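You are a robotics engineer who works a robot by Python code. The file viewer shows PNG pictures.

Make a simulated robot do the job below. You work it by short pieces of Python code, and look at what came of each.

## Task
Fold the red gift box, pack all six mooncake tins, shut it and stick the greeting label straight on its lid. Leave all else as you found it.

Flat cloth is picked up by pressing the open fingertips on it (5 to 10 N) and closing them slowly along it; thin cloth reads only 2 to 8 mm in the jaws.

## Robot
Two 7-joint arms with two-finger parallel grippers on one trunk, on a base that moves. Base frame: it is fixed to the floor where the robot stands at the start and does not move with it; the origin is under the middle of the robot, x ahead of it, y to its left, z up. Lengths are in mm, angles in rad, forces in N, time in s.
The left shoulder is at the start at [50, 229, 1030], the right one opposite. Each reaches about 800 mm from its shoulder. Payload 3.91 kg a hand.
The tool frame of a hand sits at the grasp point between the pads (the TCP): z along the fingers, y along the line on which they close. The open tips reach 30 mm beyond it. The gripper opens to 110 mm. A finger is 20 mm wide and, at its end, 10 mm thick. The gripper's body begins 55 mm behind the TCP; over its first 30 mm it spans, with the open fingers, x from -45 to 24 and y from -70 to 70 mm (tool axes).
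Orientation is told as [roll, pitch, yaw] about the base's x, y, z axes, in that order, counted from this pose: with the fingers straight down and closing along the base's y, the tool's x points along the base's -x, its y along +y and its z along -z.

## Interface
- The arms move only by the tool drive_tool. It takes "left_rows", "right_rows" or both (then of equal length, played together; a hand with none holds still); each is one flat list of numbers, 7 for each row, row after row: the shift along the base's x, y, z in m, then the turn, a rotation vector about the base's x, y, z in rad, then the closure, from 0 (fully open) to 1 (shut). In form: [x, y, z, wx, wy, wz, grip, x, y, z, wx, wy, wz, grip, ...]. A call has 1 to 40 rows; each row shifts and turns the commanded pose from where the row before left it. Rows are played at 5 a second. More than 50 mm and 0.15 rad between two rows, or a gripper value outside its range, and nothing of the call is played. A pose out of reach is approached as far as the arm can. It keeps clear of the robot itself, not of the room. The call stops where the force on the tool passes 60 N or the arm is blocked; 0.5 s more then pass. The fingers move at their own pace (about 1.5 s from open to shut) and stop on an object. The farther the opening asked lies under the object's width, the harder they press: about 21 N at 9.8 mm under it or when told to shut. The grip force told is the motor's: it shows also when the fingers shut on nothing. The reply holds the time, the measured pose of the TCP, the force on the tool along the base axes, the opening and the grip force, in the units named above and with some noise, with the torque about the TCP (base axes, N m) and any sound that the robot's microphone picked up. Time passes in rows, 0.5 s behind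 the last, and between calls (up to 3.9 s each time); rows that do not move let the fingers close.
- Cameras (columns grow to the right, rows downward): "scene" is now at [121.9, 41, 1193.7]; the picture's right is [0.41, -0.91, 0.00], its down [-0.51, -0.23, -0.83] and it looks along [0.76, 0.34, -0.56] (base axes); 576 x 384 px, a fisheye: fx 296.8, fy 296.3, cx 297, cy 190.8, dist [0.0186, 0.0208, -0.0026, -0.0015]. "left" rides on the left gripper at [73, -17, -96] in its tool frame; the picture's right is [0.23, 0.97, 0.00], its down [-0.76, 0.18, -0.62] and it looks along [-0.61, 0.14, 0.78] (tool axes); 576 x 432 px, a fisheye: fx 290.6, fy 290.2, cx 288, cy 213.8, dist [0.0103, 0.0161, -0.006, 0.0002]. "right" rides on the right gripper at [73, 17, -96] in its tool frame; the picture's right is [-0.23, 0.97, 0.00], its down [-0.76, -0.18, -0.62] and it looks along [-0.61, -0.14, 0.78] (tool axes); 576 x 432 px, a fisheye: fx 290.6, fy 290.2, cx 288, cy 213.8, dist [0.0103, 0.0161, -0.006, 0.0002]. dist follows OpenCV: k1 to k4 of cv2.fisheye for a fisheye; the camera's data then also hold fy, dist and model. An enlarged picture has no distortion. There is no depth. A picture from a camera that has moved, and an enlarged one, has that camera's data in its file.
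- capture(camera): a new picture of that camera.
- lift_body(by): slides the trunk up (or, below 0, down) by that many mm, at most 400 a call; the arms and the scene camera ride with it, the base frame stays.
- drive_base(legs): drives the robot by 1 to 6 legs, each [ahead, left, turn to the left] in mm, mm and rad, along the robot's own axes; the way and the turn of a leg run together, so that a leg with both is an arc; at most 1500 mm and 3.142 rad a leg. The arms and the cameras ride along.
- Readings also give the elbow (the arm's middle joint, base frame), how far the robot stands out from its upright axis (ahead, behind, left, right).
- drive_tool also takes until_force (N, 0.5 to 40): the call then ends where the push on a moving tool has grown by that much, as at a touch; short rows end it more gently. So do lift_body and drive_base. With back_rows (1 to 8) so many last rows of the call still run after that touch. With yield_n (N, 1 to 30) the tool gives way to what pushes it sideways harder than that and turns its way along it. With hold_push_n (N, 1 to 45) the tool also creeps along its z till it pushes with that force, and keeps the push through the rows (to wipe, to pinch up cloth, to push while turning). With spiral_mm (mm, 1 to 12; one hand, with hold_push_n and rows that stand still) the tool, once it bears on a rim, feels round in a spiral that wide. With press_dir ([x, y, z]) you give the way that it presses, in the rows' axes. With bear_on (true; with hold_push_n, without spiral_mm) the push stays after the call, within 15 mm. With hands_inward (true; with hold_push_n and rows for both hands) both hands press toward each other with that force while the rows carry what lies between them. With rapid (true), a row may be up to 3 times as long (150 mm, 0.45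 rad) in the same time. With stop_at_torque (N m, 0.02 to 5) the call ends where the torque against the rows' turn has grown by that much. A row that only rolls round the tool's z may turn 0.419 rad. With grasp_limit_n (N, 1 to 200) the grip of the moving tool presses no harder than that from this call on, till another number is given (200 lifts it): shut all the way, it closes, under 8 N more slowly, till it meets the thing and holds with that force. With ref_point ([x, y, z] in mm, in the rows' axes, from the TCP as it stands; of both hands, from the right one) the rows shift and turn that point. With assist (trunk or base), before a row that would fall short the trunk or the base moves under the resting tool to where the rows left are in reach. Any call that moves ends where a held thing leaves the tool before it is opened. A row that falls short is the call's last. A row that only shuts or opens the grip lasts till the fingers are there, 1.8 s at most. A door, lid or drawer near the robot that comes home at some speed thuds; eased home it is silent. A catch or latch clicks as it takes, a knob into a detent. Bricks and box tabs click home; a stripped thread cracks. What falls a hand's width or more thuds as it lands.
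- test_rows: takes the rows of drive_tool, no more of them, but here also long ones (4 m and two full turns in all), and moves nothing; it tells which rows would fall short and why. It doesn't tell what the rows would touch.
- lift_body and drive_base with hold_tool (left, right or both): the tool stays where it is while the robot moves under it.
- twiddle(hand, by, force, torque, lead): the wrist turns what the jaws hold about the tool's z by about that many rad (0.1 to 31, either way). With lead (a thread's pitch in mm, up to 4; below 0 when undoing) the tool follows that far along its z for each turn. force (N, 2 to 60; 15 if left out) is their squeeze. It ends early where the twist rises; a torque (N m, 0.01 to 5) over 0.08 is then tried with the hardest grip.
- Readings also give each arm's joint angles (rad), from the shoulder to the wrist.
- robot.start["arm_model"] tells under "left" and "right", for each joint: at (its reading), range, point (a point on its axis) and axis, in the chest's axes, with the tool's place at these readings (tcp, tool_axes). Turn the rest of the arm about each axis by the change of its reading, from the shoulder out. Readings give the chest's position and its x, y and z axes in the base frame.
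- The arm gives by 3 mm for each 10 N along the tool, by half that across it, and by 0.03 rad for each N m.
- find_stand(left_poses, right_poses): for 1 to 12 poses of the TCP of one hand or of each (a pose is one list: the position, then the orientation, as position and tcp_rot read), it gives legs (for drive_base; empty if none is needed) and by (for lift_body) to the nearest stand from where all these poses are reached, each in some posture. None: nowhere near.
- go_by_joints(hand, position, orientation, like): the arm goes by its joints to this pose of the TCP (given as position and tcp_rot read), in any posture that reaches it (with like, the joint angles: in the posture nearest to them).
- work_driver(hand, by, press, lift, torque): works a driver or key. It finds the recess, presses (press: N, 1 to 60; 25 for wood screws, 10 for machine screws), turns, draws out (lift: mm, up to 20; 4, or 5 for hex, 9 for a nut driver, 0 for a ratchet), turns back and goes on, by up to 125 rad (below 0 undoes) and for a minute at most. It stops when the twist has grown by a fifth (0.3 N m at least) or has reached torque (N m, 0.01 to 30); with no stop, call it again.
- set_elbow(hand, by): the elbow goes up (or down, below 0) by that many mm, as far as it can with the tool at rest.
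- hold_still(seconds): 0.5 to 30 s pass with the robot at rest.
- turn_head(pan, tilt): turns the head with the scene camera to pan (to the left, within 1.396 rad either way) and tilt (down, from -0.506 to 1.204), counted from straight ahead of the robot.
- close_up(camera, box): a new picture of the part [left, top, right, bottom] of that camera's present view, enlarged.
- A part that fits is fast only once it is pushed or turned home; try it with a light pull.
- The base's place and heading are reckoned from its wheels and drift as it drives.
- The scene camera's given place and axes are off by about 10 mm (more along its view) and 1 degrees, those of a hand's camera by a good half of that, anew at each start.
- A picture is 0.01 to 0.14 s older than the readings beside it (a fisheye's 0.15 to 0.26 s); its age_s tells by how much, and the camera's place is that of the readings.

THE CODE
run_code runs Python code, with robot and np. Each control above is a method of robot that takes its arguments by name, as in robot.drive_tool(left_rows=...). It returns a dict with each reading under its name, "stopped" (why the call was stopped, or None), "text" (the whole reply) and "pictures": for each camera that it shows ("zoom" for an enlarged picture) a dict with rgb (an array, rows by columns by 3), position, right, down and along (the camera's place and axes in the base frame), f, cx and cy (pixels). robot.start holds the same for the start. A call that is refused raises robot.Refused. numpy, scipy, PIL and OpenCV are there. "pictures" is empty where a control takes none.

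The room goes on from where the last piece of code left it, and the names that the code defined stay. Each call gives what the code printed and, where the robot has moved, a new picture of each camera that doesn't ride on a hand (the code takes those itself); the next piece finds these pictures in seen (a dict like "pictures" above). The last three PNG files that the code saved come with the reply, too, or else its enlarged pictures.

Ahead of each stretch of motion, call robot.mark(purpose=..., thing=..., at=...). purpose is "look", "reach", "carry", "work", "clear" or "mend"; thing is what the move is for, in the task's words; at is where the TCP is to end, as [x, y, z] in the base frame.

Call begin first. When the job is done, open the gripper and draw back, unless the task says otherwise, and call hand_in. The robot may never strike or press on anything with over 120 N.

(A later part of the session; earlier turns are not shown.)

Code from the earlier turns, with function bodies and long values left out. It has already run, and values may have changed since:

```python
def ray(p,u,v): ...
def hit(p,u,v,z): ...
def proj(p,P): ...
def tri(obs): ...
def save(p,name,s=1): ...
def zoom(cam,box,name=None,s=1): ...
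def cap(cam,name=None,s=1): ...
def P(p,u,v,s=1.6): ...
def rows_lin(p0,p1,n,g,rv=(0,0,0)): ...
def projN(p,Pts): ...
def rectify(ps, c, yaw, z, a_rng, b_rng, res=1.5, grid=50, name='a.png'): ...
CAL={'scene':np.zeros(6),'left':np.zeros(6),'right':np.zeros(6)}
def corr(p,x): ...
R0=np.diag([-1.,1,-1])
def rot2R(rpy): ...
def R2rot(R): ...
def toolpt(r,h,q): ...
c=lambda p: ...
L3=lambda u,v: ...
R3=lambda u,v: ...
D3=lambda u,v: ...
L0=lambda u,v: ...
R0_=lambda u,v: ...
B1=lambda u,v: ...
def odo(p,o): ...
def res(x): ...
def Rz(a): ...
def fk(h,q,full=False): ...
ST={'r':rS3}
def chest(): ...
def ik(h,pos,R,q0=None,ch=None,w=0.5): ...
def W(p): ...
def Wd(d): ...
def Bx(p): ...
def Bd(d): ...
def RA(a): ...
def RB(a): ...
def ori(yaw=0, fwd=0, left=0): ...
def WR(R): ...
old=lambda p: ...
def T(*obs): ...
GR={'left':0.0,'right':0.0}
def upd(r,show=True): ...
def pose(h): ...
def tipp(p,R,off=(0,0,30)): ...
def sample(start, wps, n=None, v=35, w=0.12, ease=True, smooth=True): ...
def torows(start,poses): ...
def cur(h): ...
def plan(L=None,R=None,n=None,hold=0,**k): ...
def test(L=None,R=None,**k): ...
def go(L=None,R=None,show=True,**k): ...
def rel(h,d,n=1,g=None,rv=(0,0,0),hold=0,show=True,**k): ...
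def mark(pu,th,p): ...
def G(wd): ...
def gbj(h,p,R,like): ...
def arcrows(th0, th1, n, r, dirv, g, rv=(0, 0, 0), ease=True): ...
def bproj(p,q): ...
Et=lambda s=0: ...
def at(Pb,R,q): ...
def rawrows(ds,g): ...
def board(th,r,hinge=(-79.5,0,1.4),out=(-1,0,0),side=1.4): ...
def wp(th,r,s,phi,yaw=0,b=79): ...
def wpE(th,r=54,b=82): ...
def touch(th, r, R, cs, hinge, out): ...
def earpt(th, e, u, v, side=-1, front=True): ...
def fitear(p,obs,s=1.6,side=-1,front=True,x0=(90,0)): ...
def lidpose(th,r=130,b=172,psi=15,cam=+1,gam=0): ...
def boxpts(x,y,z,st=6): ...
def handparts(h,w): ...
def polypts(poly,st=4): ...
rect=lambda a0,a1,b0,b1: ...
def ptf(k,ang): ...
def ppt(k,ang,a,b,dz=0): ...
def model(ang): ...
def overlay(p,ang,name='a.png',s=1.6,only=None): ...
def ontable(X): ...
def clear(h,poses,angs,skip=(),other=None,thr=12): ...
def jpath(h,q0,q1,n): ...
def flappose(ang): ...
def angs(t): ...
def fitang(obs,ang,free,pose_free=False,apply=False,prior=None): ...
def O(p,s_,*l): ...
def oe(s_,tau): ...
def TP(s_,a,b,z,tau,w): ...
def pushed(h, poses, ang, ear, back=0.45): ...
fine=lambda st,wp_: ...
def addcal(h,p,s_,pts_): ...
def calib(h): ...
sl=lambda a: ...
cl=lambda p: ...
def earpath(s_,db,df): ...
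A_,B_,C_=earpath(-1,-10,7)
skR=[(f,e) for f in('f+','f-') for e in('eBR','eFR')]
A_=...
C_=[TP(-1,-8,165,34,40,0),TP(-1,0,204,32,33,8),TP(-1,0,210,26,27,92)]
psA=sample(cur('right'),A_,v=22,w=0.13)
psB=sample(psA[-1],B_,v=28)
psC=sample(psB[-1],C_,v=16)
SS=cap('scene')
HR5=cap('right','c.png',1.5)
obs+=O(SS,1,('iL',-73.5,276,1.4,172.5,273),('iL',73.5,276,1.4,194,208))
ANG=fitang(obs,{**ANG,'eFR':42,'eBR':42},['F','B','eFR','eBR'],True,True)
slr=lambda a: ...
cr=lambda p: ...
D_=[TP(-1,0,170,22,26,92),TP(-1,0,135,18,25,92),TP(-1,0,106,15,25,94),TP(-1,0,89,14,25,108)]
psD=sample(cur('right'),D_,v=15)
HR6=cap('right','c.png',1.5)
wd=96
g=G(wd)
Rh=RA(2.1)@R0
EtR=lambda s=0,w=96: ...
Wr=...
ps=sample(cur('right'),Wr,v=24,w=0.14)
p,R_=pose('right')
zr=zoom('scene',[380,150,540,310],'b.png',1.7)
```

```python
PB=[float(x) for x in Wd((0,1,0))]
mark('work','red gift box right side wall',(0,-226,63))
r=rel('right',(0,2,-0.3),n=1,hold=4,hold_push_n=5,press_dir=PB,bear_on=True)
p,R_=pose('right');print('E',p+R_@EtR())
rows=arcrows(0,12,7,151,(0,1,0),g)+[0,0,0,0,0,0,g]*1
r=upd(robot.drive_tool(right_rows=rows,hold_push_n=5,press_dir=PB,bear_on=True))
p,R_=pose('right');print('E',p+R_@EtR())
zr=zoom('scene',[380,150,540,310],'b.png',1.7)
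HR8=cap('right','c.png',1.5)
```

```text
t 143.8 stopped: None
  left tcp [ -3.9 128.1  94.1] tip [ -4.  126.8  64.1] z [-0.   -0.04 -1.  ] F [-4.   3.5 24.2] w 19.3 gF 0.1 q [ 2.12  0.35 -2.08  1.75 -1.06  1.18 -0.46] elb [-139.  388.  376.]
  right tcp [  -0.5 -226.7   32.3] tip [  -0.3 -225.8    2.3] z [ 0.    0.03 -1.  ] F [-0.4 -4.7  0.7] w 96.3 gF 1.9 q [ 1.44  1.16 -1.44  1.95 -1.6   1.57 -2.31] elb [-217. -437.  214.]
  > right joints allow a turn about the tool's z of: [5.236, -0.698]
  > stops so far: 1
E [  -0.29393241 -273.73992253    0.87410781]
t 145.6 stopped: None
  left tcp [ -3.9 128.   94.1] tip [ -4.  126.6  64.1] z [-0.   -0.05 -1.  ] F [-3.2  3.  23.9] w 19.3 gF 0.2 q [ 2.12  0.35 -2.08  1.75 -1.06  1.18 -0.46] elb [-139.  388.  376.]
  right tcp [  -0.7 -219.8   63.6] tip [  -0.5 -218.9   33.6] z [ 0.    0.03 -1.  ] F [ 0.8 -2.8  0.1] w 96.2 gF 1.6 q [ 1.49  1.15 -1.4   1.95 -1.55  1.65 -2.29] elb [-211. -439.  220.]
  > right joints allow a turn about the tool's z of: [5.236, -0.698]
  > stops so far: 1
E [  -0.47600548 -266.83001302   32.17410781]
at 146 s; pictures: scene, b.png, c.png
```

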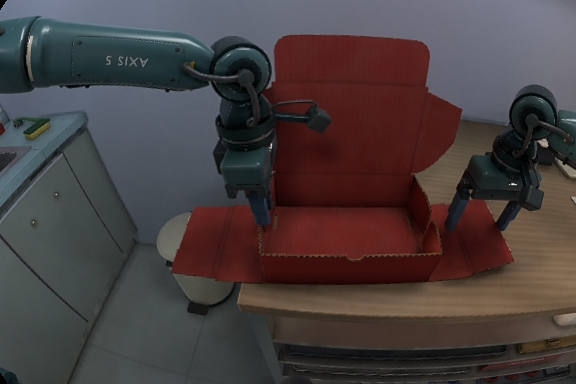

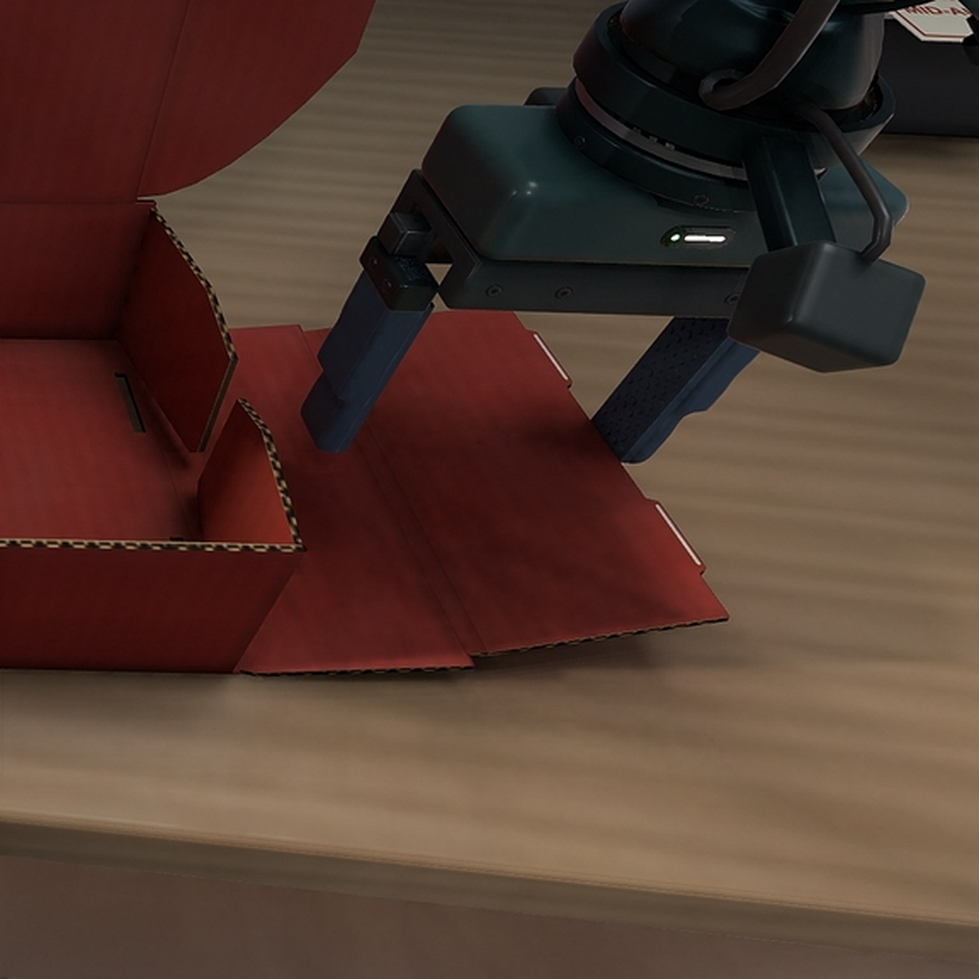

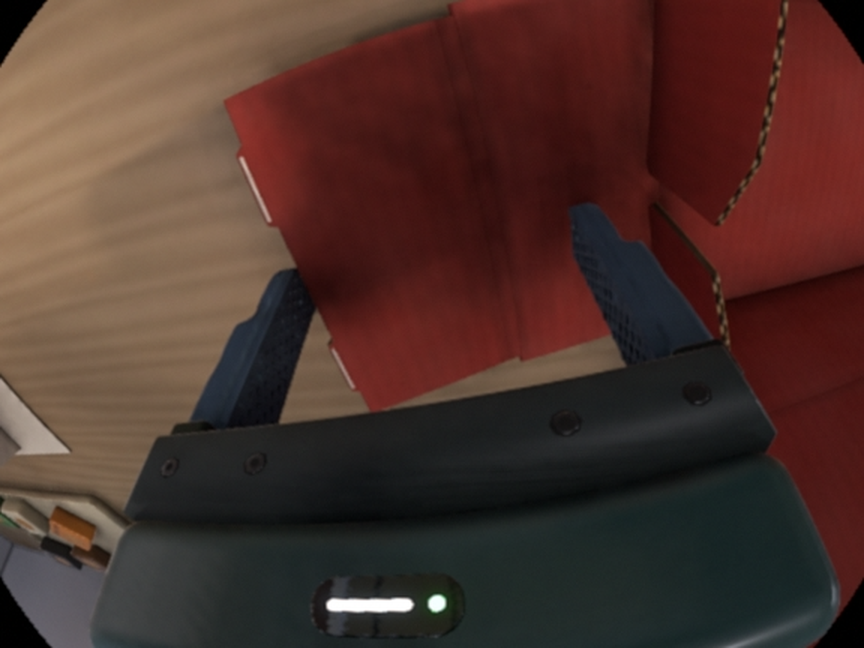

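```python
rows=arcrows(14,27,6,140,(0,1,0),g)
r=upd(robot.drive_tool(right_rows=rows,hold_push_n=4,press_dir=PB))
p,R_=pose('right');print('E',p+R_@EtR())
zr=zoom('scene',[380,150,540,310],'b.png',1.7)
HR8=cap('right','c.png',1.5)
```

```text
t 147.3 stopped: None
  left tcp [ -3.9 128.   94.1] tip [ -4.  126.6  64.1] z [-0.   -0.05 -1.  ] F [-3.   2.6 24. ] w 19.3 gF 0.0 q [ 2.12  0.35 -2.08  1.75 -1.06  1.18 -0.46] elb [-139.  388.  376.]
  right tcp [  -0.4 -208.3   92.2] tip [-2.000e-01 -2.073e+02  6.220e+01] z [ 0.    0.04 -1.  ] F [ 0.   0.2 -0.5] w 95.7 gF 0.0 q [ 1.54  1.11 -1.36  1.95 -1.5   1.71 -2.25] elb [-202. -431.  226.]
  > right joints allow a turn about the tool's z of: [5.236, -0.698]
  > stops so far: 1
E [-4.42057660e-02 -2.55262115e+02  6.05389694e+01]
at 147 s; pictures: scene, b.png, c.png
```

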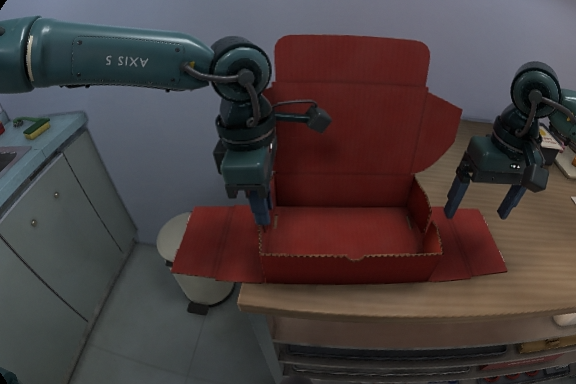

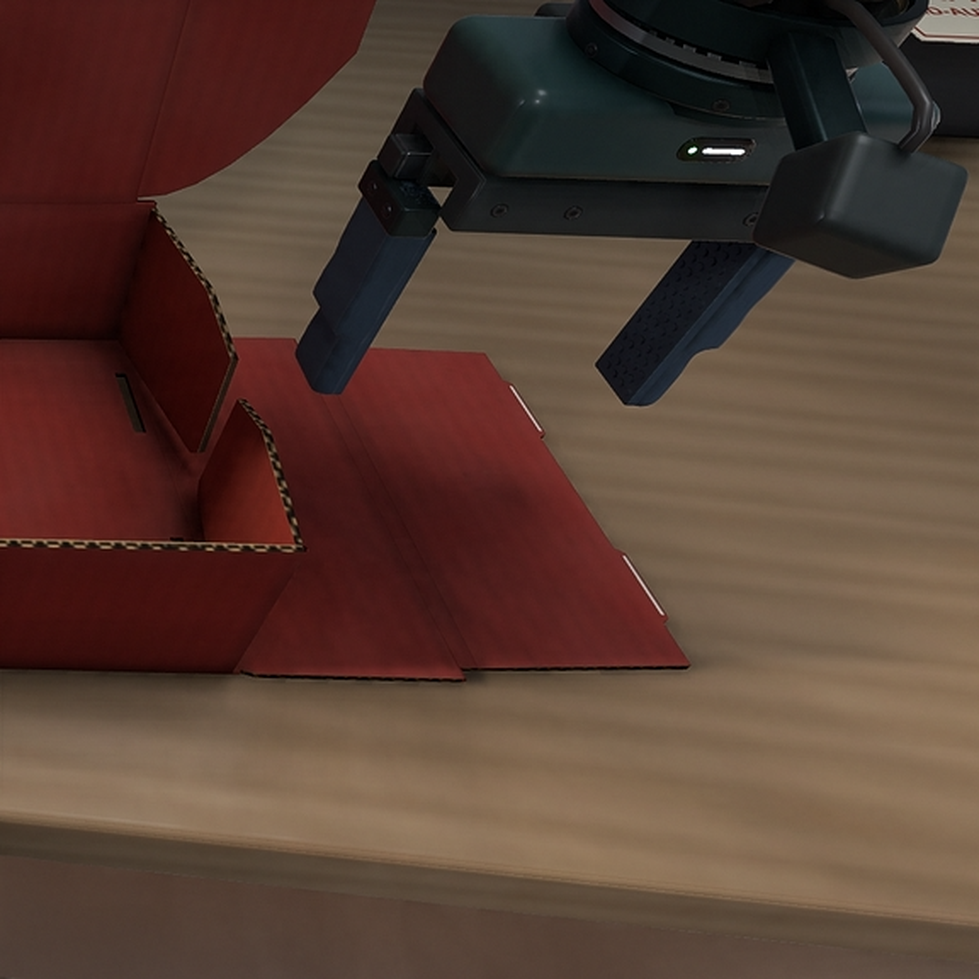

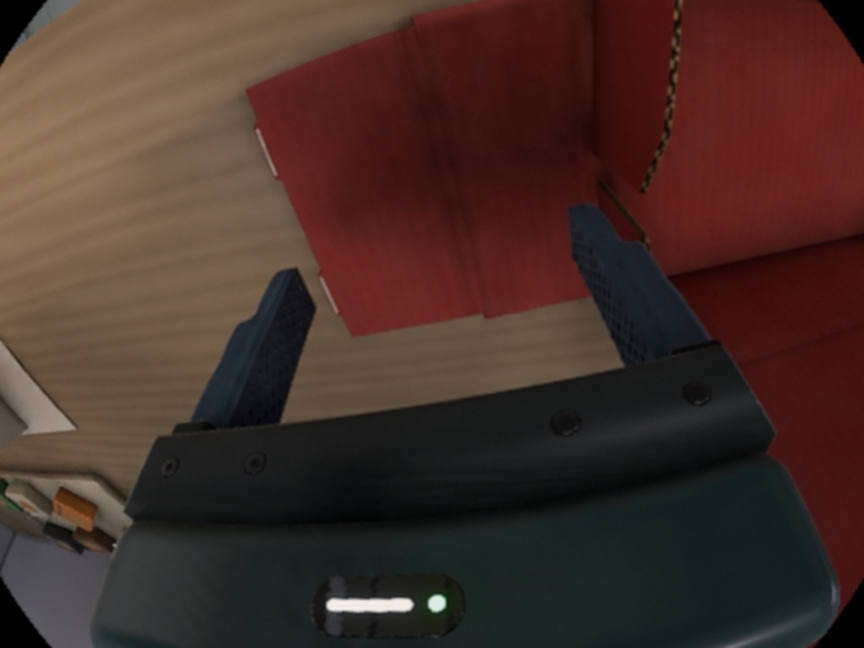

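```python
mark('mend','red gift box right side wall',(0,-195,92))
go(R=[(at((0,-276,30),Rh,EtR()),Rh,g),(at((0,-280.5,4),Rh,EtR()),Rh,g)],v=20,show=False)
r=rel('right',(0,0,-8),n=5,until_force=2.5,show=False)
p,R_=pose('right');print('E',p+R_@EtR(),r['stopped'])
r=rel('right',(0,2.5,-1.0),n=1,hold=4,hold_push_n=7,press_dir=PB,bear_on=True)
p,R_=pose('right');print('E',p+R_@EtR())
```

```text
E [   0.87071824 -280.30046647    0.38565274] stopped in row 5 (right hand): the force on the tool changed by as much as was asked; the commanded pose now lies on the row's line, as far along as the tool got
t 151.4 stopped: None
  left tcp [ -3.9 128.2  94. ] tip [ -4.  126.8  64. ] z [-0.   -0.05 -1.  ] F [-2.7  3.6 24.1] w 18.9 gF 0.0 q [ 2.12  0.35 -2.08  1.75 -1.06  1.18 -0.46] elb [-139.  388.  376.]
  right tcp [   1.  -226.9   31.2] tip [   1.1 -226.1    1.2] z [ 0.    0.03 -1.  ] F [ 1.2 -2.3  3.3] w 96.1 gF 1.2 q [ 1.41  1.16 -1.41  1.94 -1.61  1.59 -2.31] elb [-213. -439.  213.]
  > right joints allow a turn about the tool's z of: [5.236, -0.698]
  > stops so far: 1
E [ 8.92453080e-01 -2.74035757e+02 -1.31924165e-01]
at 151 s; pictures: scene
```

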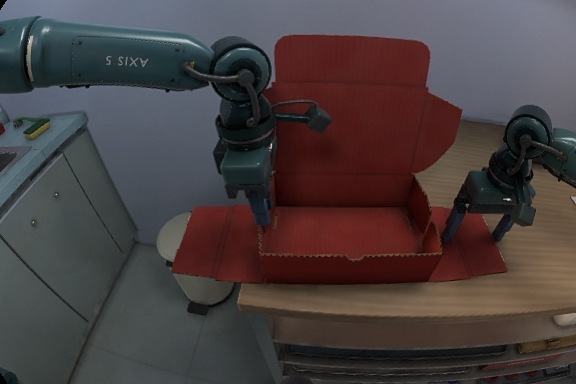

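```python
rows=[0,0,0,0,0,0,g]*3+arcrows(0,56,15,73,(0,1,0),g)
r=upd(robot.drive_tool(right_rows=rows,hold_push_n=7,press_dir=PB))
p,R_=pose('right');print('E',p+R_@EtR())
zr=zoom('scene',[380,150,540,310],'b.png',1.7)
HR8=cap('right','c.png',1.5)
```

```text
t 155.5 stopped: None
  left tcp [ -3.8 128.1  94. ] tip [ -3.9 126.7  64. ] z [-0.   -0.05 -1.  ] F [-3.7  2.6 23.8] w 19.0 gF 0.1 q [ 2.12  0.35 -2.08  1.75 -1.06  1.18 -0.46] elb [-139.  388.  376.]
  right tcp [  -1.  -193.7   92. ] tip [  -1.  -192.6   62. ] z [ 0.    0.04 -1.  ] F [ 0.6 -0.1  0.2] w 95.6 gF 0.0 q [ 1.51  1.07 -1.33  1.95 -1.51  1.73 -2.21] elb [-190. -424.  222.]
  > right joints allow a turn about the tool's z of: [5.236, -0.698]
  > stops so far: 1
E [  -1.11823279 -240.61844896   60.29182698]
at 155 s; pictures: scene, b.png, c.png
```

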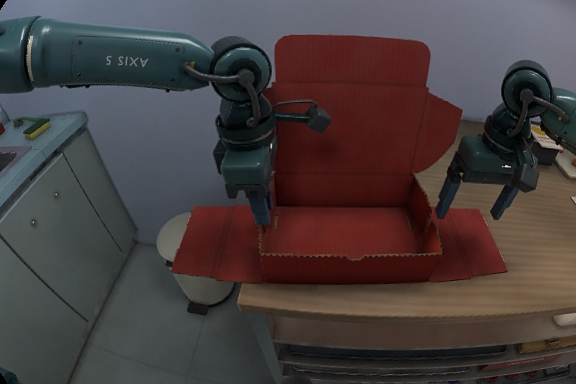

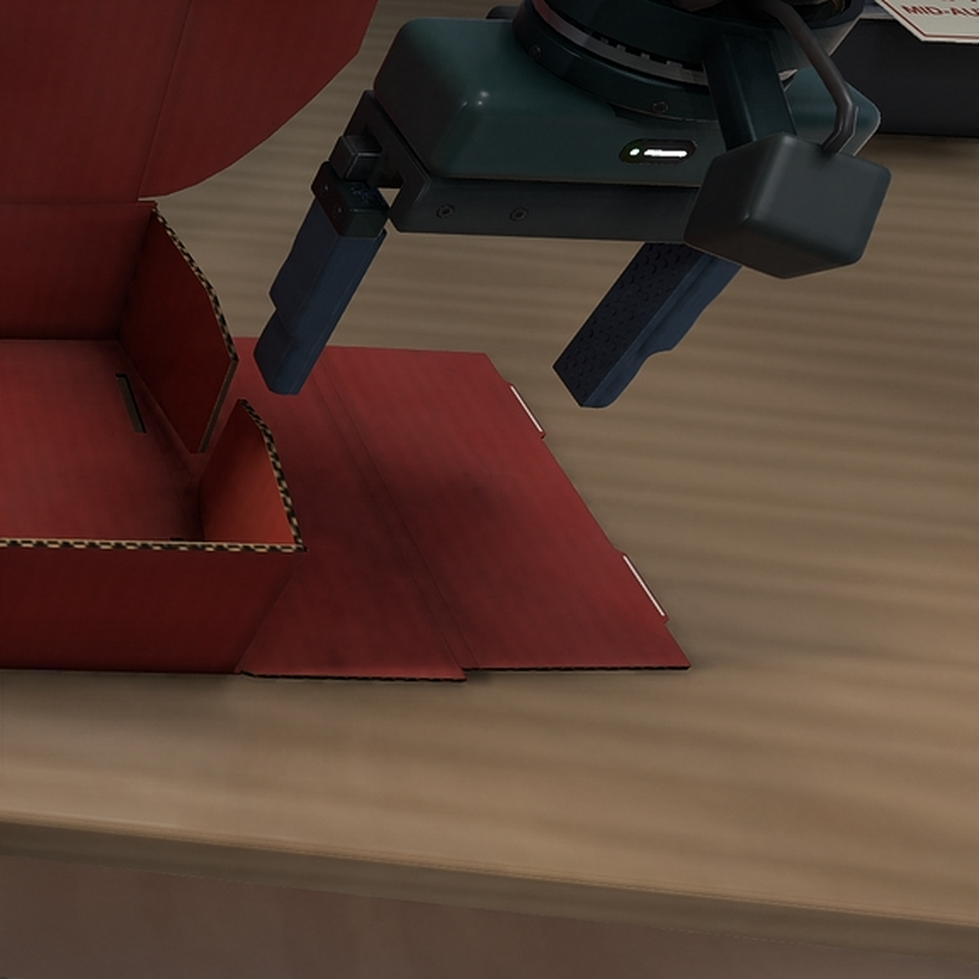

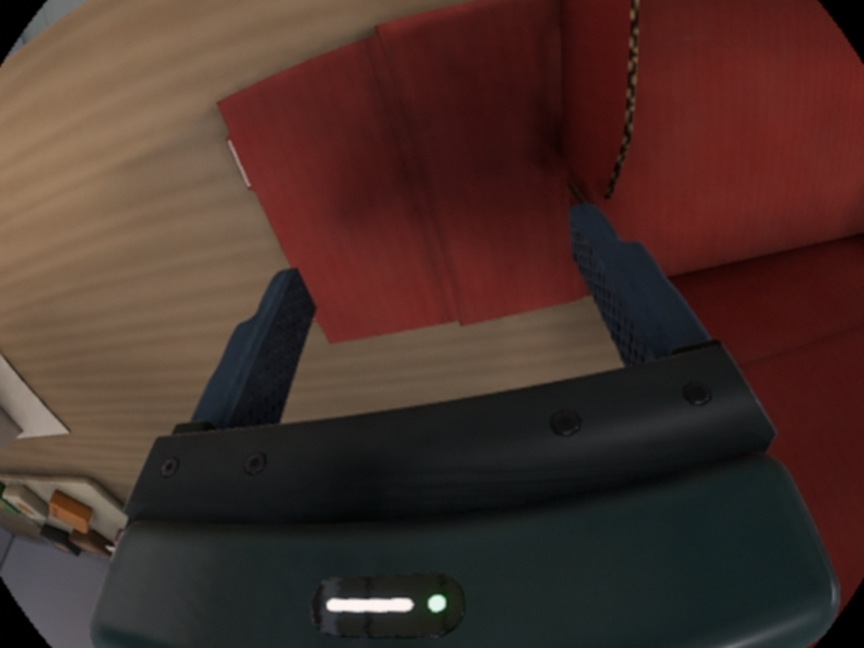

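```python
mark('mend','red gift box right side wall',(0,-195,92))
go(R=[(at((0,-274,32),Rh,EtR()),Rh,g),(at((0,-280,4),Rh,EtR()),Rh,g)],v=20,show=False)
r=rel('right',(0,0,-8),n=5,until_force=2.5,show=False)
p,R_=pose('right');E=p+R_@EtR();print('E',E,r['stopped'])
r=rel('right',(0,-272.0-E[1],-0.5),n=3,hold=2)
p,R_=pose('right');print('E',p+R_@EtR())
```

```text
E [   0.97175121 -281.14688001    0.28566855] stopped in row 4 (right hand): the force on the tool changed by as much as was asked; the commanded pose now lies on the row's line, as far along as the tool got
t 159.1 stopped: None
  left tcp [ -3.7 128.2  94. ] tip [ -3.8 126.8  64. ] z [-0.   -0.05 -1.  ] F [-2.2  3.4 23.1] w 18.9 gF 0.0 q [ 2.12  0.35 -2.08  1.75 -1.06  1.18 -0.46] elb [-139.  388.  376.]
  right tcp [ 2.000e-01 -2.257e+02  3.080e+01] tip [ 2.000e-01 -2.248e+02  8.000e-01] z [-0.    0.03 -1.  ] F [-0.9 -3.3  0.8] w 96.4 gF 1.9 q [ 1.38  1.15 -1.38  1.94 -1.61  1.6  -2.31] elb [-215. -440.  208.]
  > right joints allow a turn about the tool's z of: [5.236, -0.698]
  > stops so far: 1
E [-5.06659344e-02 -2.72776470e+02 -6.26143604e-01]
at 159 s; pictures: scene
```

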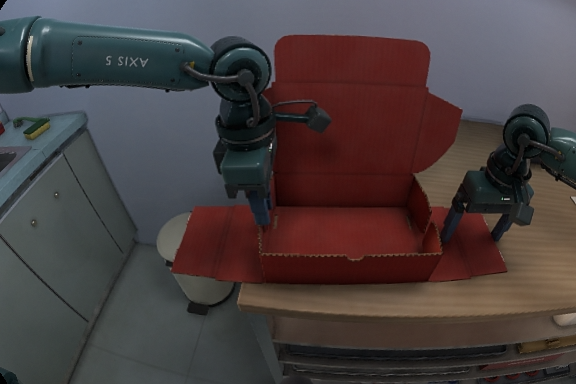

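```python
r=rel('right',(0,1.7,0),n=1,hold=2)
p,R_=pose('right');print('E',p+R_@EtR())
zq=zoom('right',[150,140,260,250],'b.png',1.3)
```

```text
t 160.0 stopped: None
  left tcp [ -3.7 128.1  94. ] tip [ -3.8 126.7  64. ] z [-0.   -0.04 -1.  ] F [-2.5  3.3 24. ] w 19.0 gF 0.2 q [ 2.12  0.35 -2.08  1.75 -1.06  1.18 -0.46] elb [-139.  388.  376.]
  right tcp [   1.2 -224.3   31.6] tip [   1.1 -223.5    1.6] z [-0.    0.03 -1.  ] F [ 1.  -7.8  1.2] w 97.4 gF 3.4 q [ 1.38  1.15 -1.38  1.94 -1.61  1.6  -2.3 ] elb [-211. -438.  207.]
  > right joints allow a turn about the tool's z of: [5.236, -0.698]
  > stops so far: 1
E [   0.82388524 -271.50404154    0.40956189]
at 160 s; pictures: scene, b.png
```

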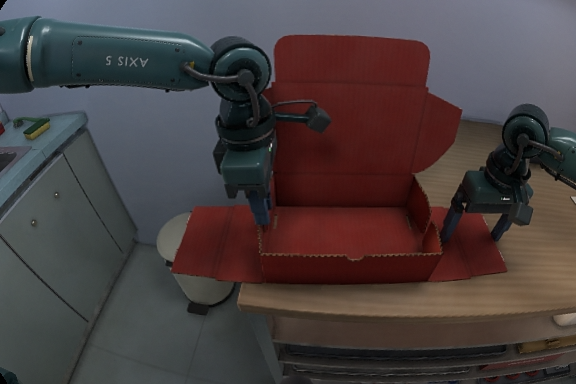

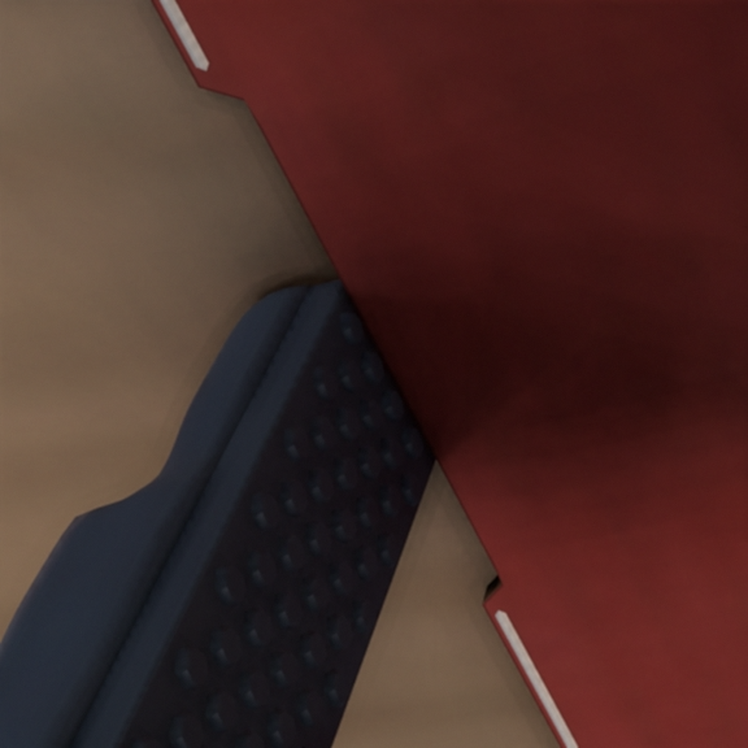

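```python
mark('work','red gift box right side wall',(0,-197,87))
rows=arcrows(0,52,12,70.5,(0,1,0),g)+[0,0,0,0,0,0,g]
r=upd(robot.drive_tool(right_rows=rows))
p,R_=pose('right');print('E',p+R_@EtR())
zr=zoom('scene',[380,150,540,310],'b.png',1.7)
HR8=cap('right','c.png',1.5)
```

```text
t 162.7 stopped: None
  left tcp [ -3.7 128.1  94. ] tip [ -3.8 126.7  64. ] z [-0.   -0.05 -1.  ] F [-2.1  3.3 23.4] w 19.0 gF 0.1 q [ 2.12  0.35 -2.08  1.75 -1.06  1.18 -0.46] elb [-139.  388.  376.]
  right tcp [   0.7 -196.1   87.2] tip [   0.7 -195.    57.2] z [ 0.    0.03 -1.  ] F [-0.8  0.7  0.6] w 95.6 gF 0.0 q [ 1.48  1.07 -1.31  1.95 -1.52  1.73 -2.22] elb [-192. -424.  221.]
  > right joints allow a turn about the tool's z of: [5.236, -0.698]
  > stops so far: 1
E [   0.64064302 -242.98822042   55.53877943]
at 163 s; pictures: scene, b.png, c.png
```

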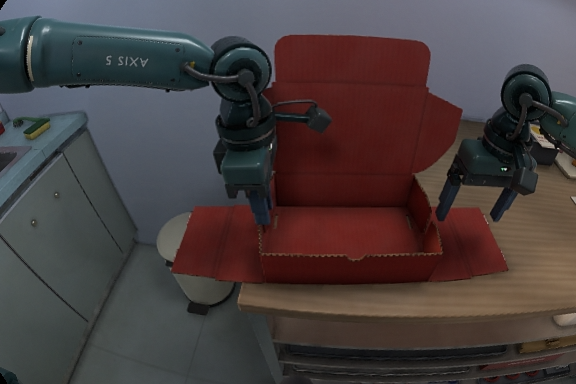

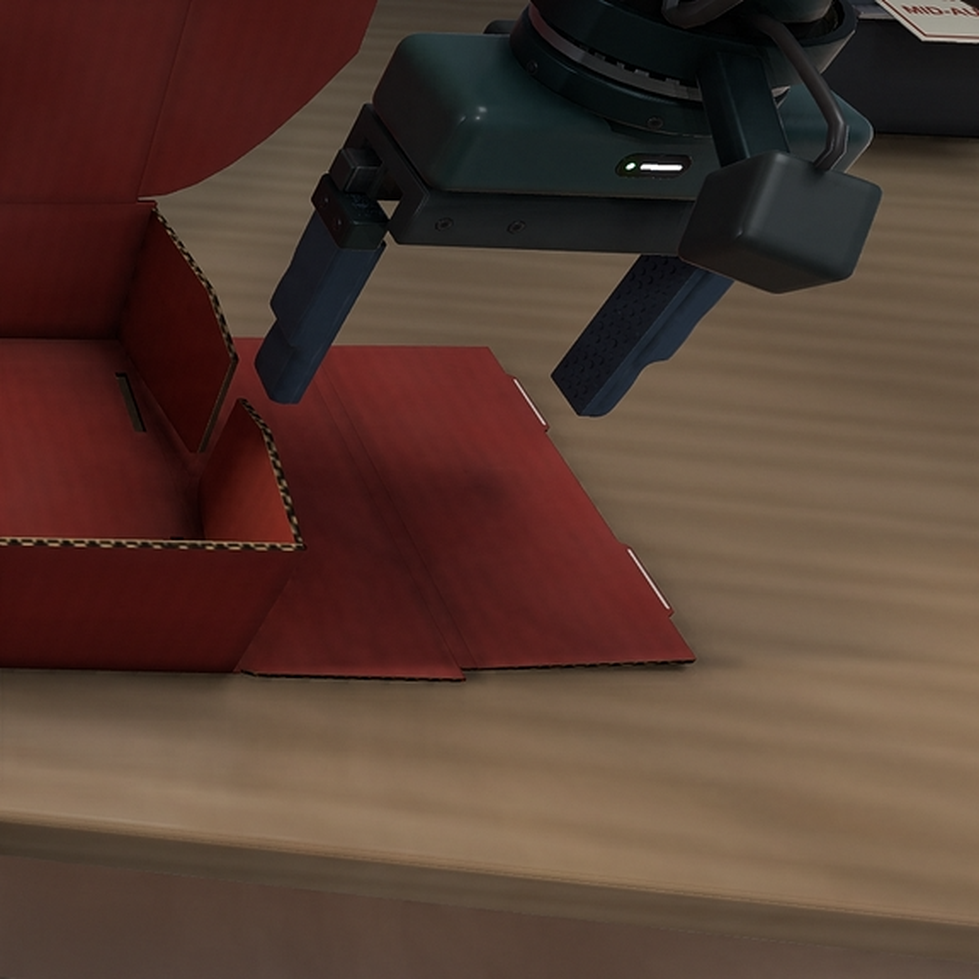

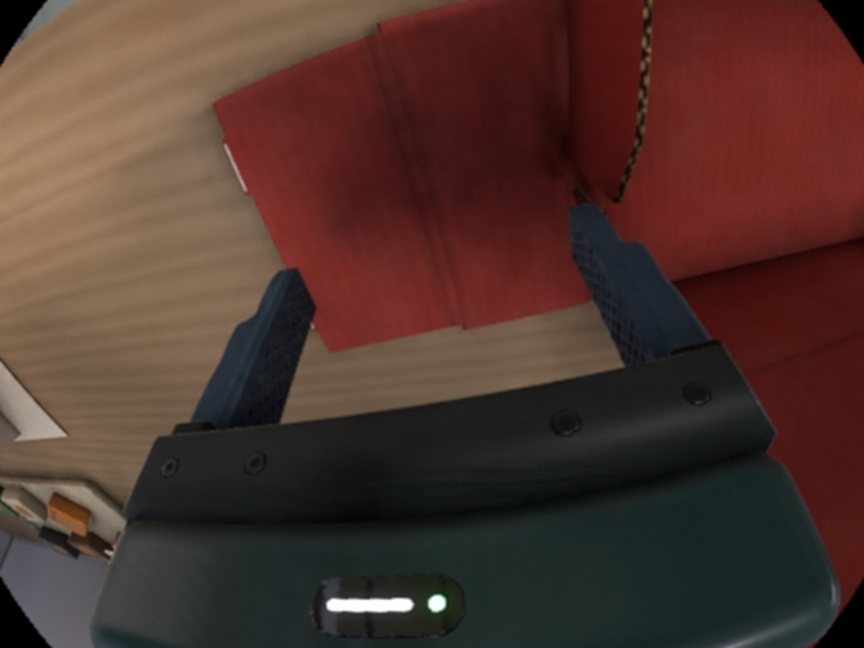

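```python
A2=fitang(O(zr,1.7,('iR',-73.5,-276,1.4,695,659),('iR',73.5,-276,1.4,489,347),('oR',-80.5,-198,1.4,465,679),('base',58.3,-115.3,1.4,115,374),('F',-152.5,-121.5,0,301,548),('B',152.5,-121.5,1.4,156,202),('eFR',-135.5,-196.5,0,242,401),('eBR',135.5,-196.5,0,234,357)),{**ANG,'eBR':83,'eFR':83},['iR','eBR','eFR'],True,False)
mark('mend','red gift box right side wall',(0,-232,50))
Rs=RA(7)@R0
go(R=[(at((0,-274,34),Rs,EtR()),Rs,g),(at((0,-280,6),Rs,EtR()),Rs,g)],v=20,show=False)
r=rel('right',(0,0,-9),n=5,until_force=2.5,show=False)
p,R_=pose('right');E=p+R_@EtR();print('E',E,r['stopped'])
r=rel('right',(0,-271.8-E[1],-0.3),n=3,hold=2)
p,R_=pose('right');print('E',p+R_@EtR())
zq=zoom('right',[150,140,260,250],'b.png',1.3)
```

```text
{'iR': 3.3, 'eBR': 81.4, 'eFR': 82.3, 'da': 0.4, 'db': 0.1, 'mrad': -4.2} [ 2.  1.  0.  0. -2. -0. -1. -1.  2.  3. -1.  1.  0. -3. -0. -4.]
E [  -0.39258673 -279.26172672    0.96962604] stopped in row 4 (right hand): the force on the tool changed by as much as was asked; the commanded pose now lies on the row's line, as far along as the tool got
t 166.6 stopped: None
  left tcp [ -3.7 128.2  93.9] tip [ -3.8 126.8  63.9] z [-0.   -0.05 -1.  ] F [-2.3  3.5 24.2] w 18.9 gF 0.1 q [ 2.12  0.35 -2.08  1.75 -1.06  1.18 -0.46] elb [-139.  388.  376.]
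  right tcp [   0.6 -227.1   36. ] tip [   0.7 -223.6    6.2] z [ 0.    0.12 -0.99] F [ 0.7 -2.4  0. ] w 96.2 gF 1.3 q [ 1.34  1.2  -1.32  1.93 -1.55  1.56 -2.37] elb [-225. -449.  205.]
  > right joints allow a turn about the tool's z of: [5.236, -0.524]
  > stops so far: 1
E [   0.53192534 -271.21985915    0.51365392]
at 167 s; pictures: scene, b.png
```

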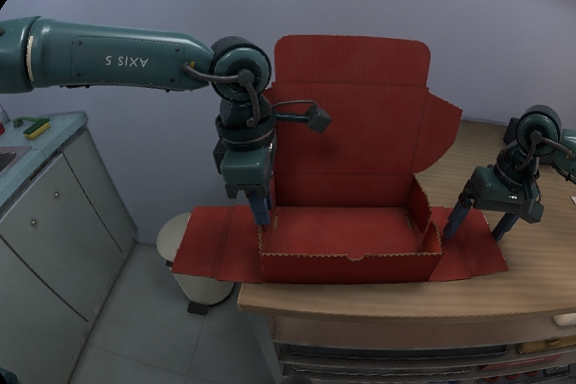

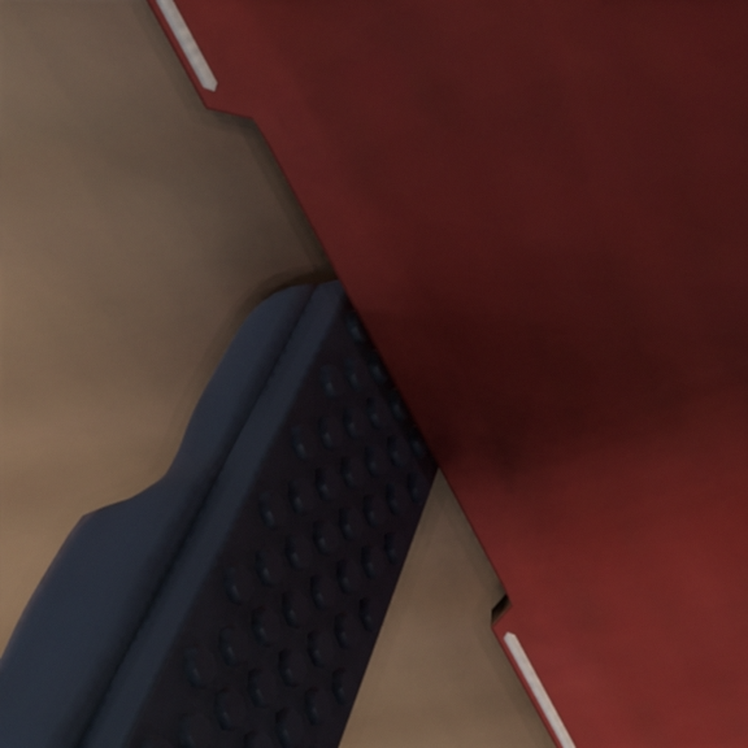

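```python
mark('work','red gift box right side wall',(0,-230,80))
p,Rc=pose('right');Q=p+Rc@EtR(3.5);print(Q)
def wq(db,dz,ti,s_):
    R=RA(ti-7)@Rc;return (at(Q+[0,db,dz],R,EtR(s_)),R,g)
W3=[wq(1.6,0,7,3.5),wq(2.0,3.5,14,3.5),wq(2.7,7.5,22,3.5),wq(3.6,12,30,4.5),wq(5,18,37,8),wq(8,27,42,15),wq(13,39,45,24)]
r=upd(robot.drive_tool(right_rows=torows(cur('right'),W3+[W3[-1]]*2)))
zr=zoom('scene',[380,150,540,310],'b.png',1.7)
HR8=cap('right','c.png',1.5)
```

```text
[   0.52714374 -271.63536386    3.98889967]
t 168.9 stopped: None
  left tcp [ -3.6 128.5  93.9] tip [ -3.7 127.1  63.9] z [-0.   -0.05 -1.  ] F [-2.4  3.7 23.1] w 19.0 gF 0.2 q [ 2.12  0.35 -2.08  1.75 -1.06  1.18 -0.46] elb [-139.  388.  376.]
  right tcp [   0.8 -229.7   82. ] tip [   0.6 -208.5   60.8] z [-0.01  0.71 -0.71] F [ 0.3 -1.2  0.4] w 95.7 gF 0.4 q [ 1.19  1.37 -1.18  1.76 -0.9   1.31 -2.82] elb [-281. -468.  209.]
  > right joints allow a turn about the tool's z of: [5.76, -0.175]
  > stops so far: 1
at 169 s; pictures: scene, b.png, c.png
```

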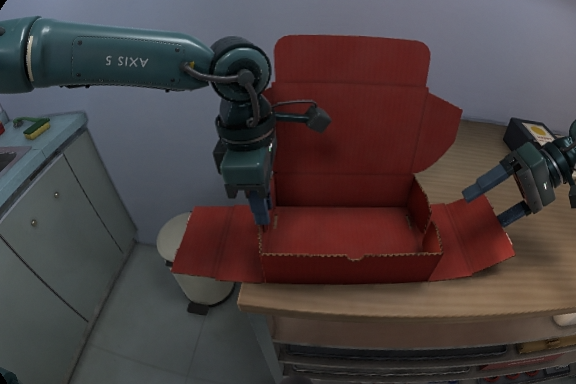

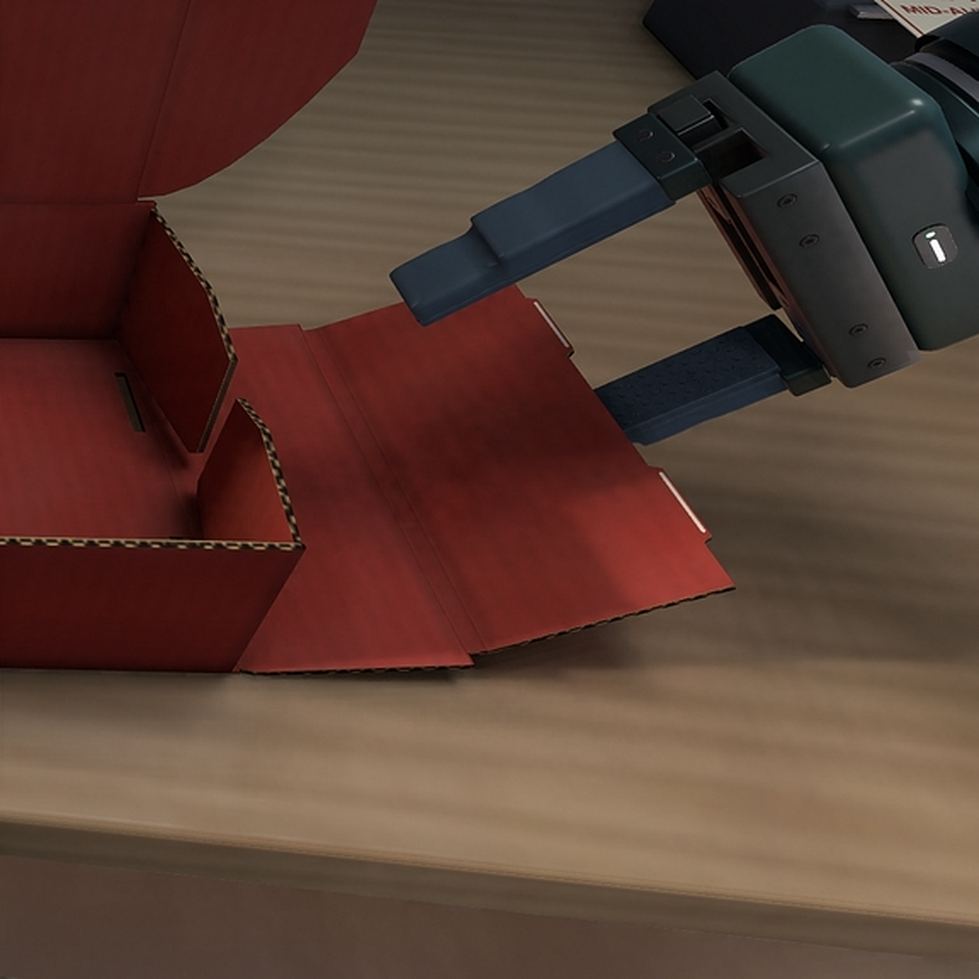

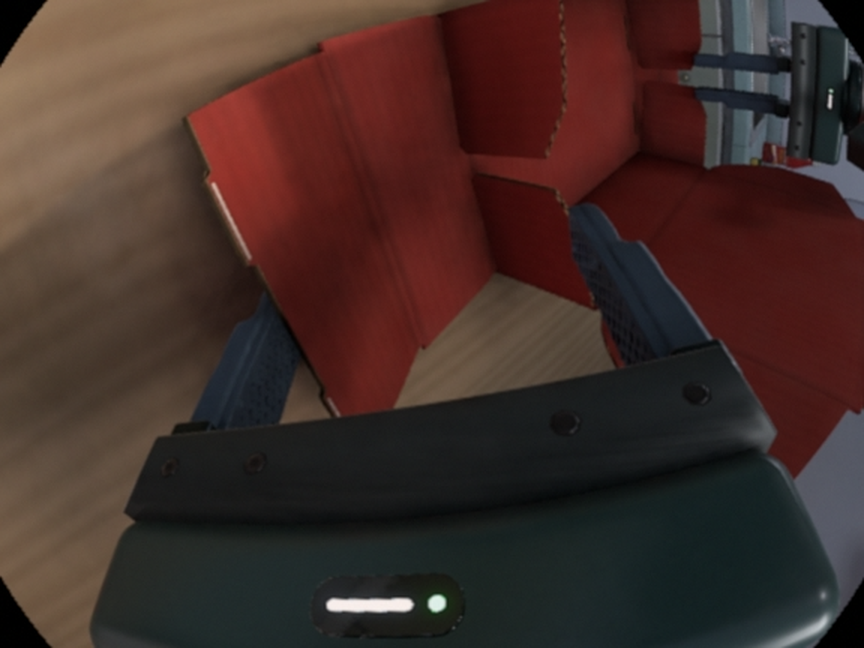

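```python
p,Rc=pose('right')
def wE(th,r_): return (at(board(th,r_,(0,-124.5,1.4),(0,-1,0)),Rc,EtR()),Rc,g)
W4=[wE(20,110),wE(32,102),wE(46,98)]
ps=test(R=W4,v=12)
go(R=W4,v=12,hold=2)
zr=zoom('scene',[380,150,540,310],'b.png',1.7)
HR8=cap('right','c.png',1.5)
```

```text
7 rows: every row is in reach
t 170.8 stopped: None
  left tcp [ -2.8 129.2  92.8] tip [ -2.9 127.9  62.8] z [-0.   -0.04 -1.  ] F [-3.1  5.1 23.4] w 19.4 gF 0.1 q [ 2.12  0.35 -2.08  1.75 -1.06  1.18 -0.46] elb [-139.  388.  376.]
  right tcp [   0.5 -182.1  125.3] tip [   0.3 -160.9  104. ] z [-0.    0.7  -0.71] F [ 0.2 -2.5  0.2] w 95.7 gF 0.9 q [ 1.27  1.3  -1.13  1.84 -0.94  1.32 -2.6 ] elb [-259. -456.  208.]
  > right joints allow a turn about the tool's z of: [5.585, -0.349]
  > stops so far: 1
at 171 s; pictures: scene, b.png, c.png
```

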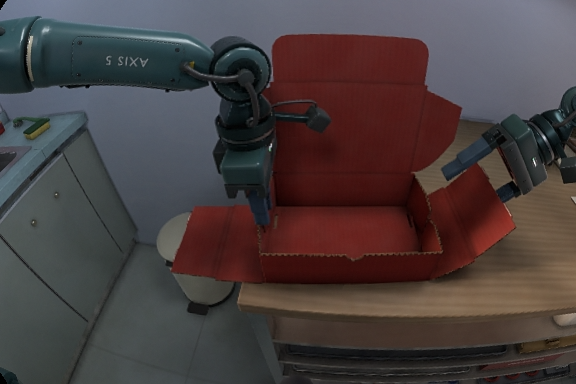

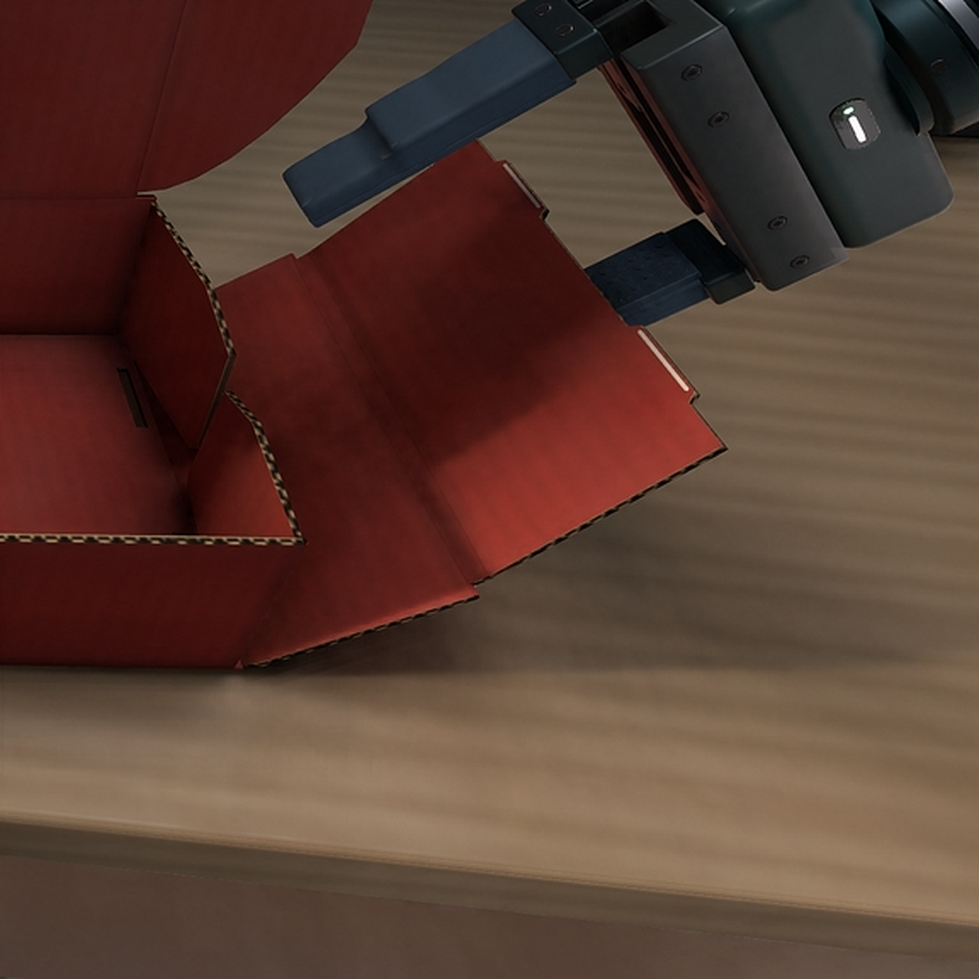

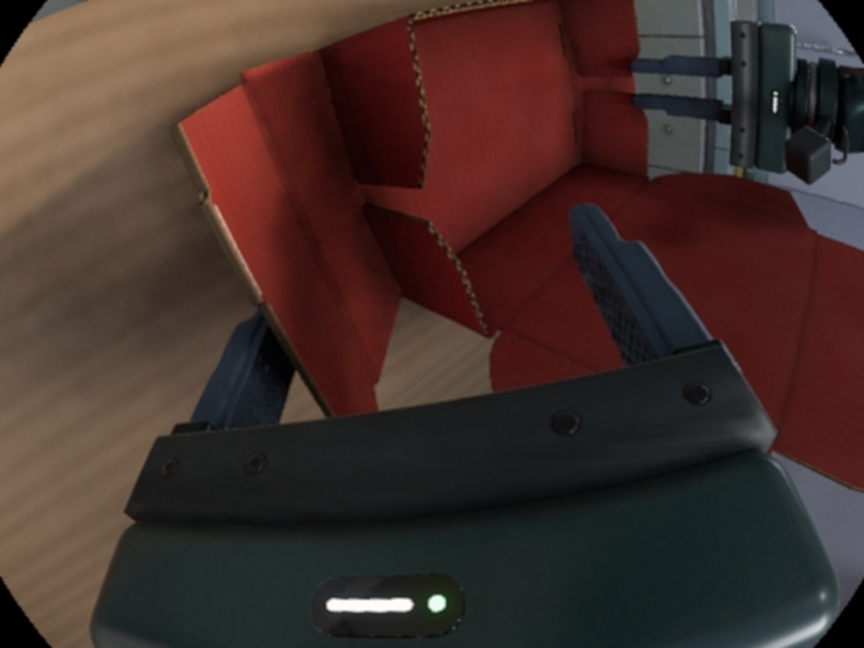

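```python
W5=[wE(60,97)]
go(R=W5,v=12,show=False)
Rk=RA(40)@R0
Ki=np.array([0,10,30.])   # leading edge of the shut fingers (left finger's outer face)
W6=[wE(48,118),wE(33,148),(at((0,-288,52),Rk,EtR(0,60)),Rk,G(60)),(at((0,-287,22),Rk,Ki),Rk,1)]
ps=sample(cur('right'),W6,v=20)
print([ (p+R@Ki).round(0) for p,R,g_ in ps])
A3={**ANG,'eBR':86,'eFR':88,'oR':17,'sR':2,'iR':2}
clear('right',ps[4:],A3,thr=8)
print(ppt('iR',A3,0,-276,-1.4))
```

```text
[array([  -1., -141.,  128.]), array([   0., -160.,  129.]), array([   0., -178.,  128.]), array([   0., -197.,  125.]), array([   0., -214.,  120.]), array([   0., -229.,  109.]), array([  -0., -244.,   94.]), array([  -0., -256.,   79.]), array([   0., -267.,   64.]), array([   0., -276.,   48.]), array([   0., -284.,   31.]), array([   0., -287.,   22.])]
   ('f+', 'iR') rows 5 - 5 min (5, 2.4)
[   0.        -268.192955    49.3054092]
at 172 s; pictures: scene
```

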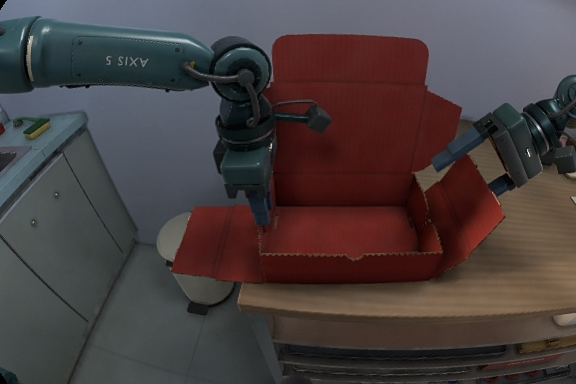

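```python
mark('reach','red gift box right side wall',(0,-318,60))
W6=[wE(48,116),wE(30,146),(at((0,-304,52),Rk,EtR(0,60)),Rk,G(60)),(at((0,-292,34),Rk,Ki),Rk,1)]
ps=sample(cur('right'),W6,v=22)
clear('right',ps[4:],A3,thr=8)
go(R=W6,v=22,hold=2)
zr=zoom('scene',[380,150,540,310],'b.png',1.7)
HR8=cap('right','c.png',1.5)
```

```text
clear
t 174.7 stopped: None
  left tcp [ -3.4 127.5  93.2] tip [ -3.5 126.   63.2] z [-0.   -0.05 -1.  ] F [-2.6  3.5 23.9] w 19.2 gF 0.2 q [ 2.12  0.35 -2.07  1.75 -1.06  1.18 -0.46] elb [-138.  388.  378.]
  right tcp [   2.1 -318.6   50.5] tip [   1.9 -299.3   27.5] z [-0.01  0.64 -0.77] F [-0.5 -0.3  0.1] w 0.0 gF 16.5 q [ 0.92  1.41 -0.93  1.56 -0.97  1.47 -3.02] elb [-296. -468.  199.]
  > right joints allow a turn about the tool's z of: [5.934, 0.0]
  > stops so far: 1
at 175 s; pictures: scene, b.png, c.png
```

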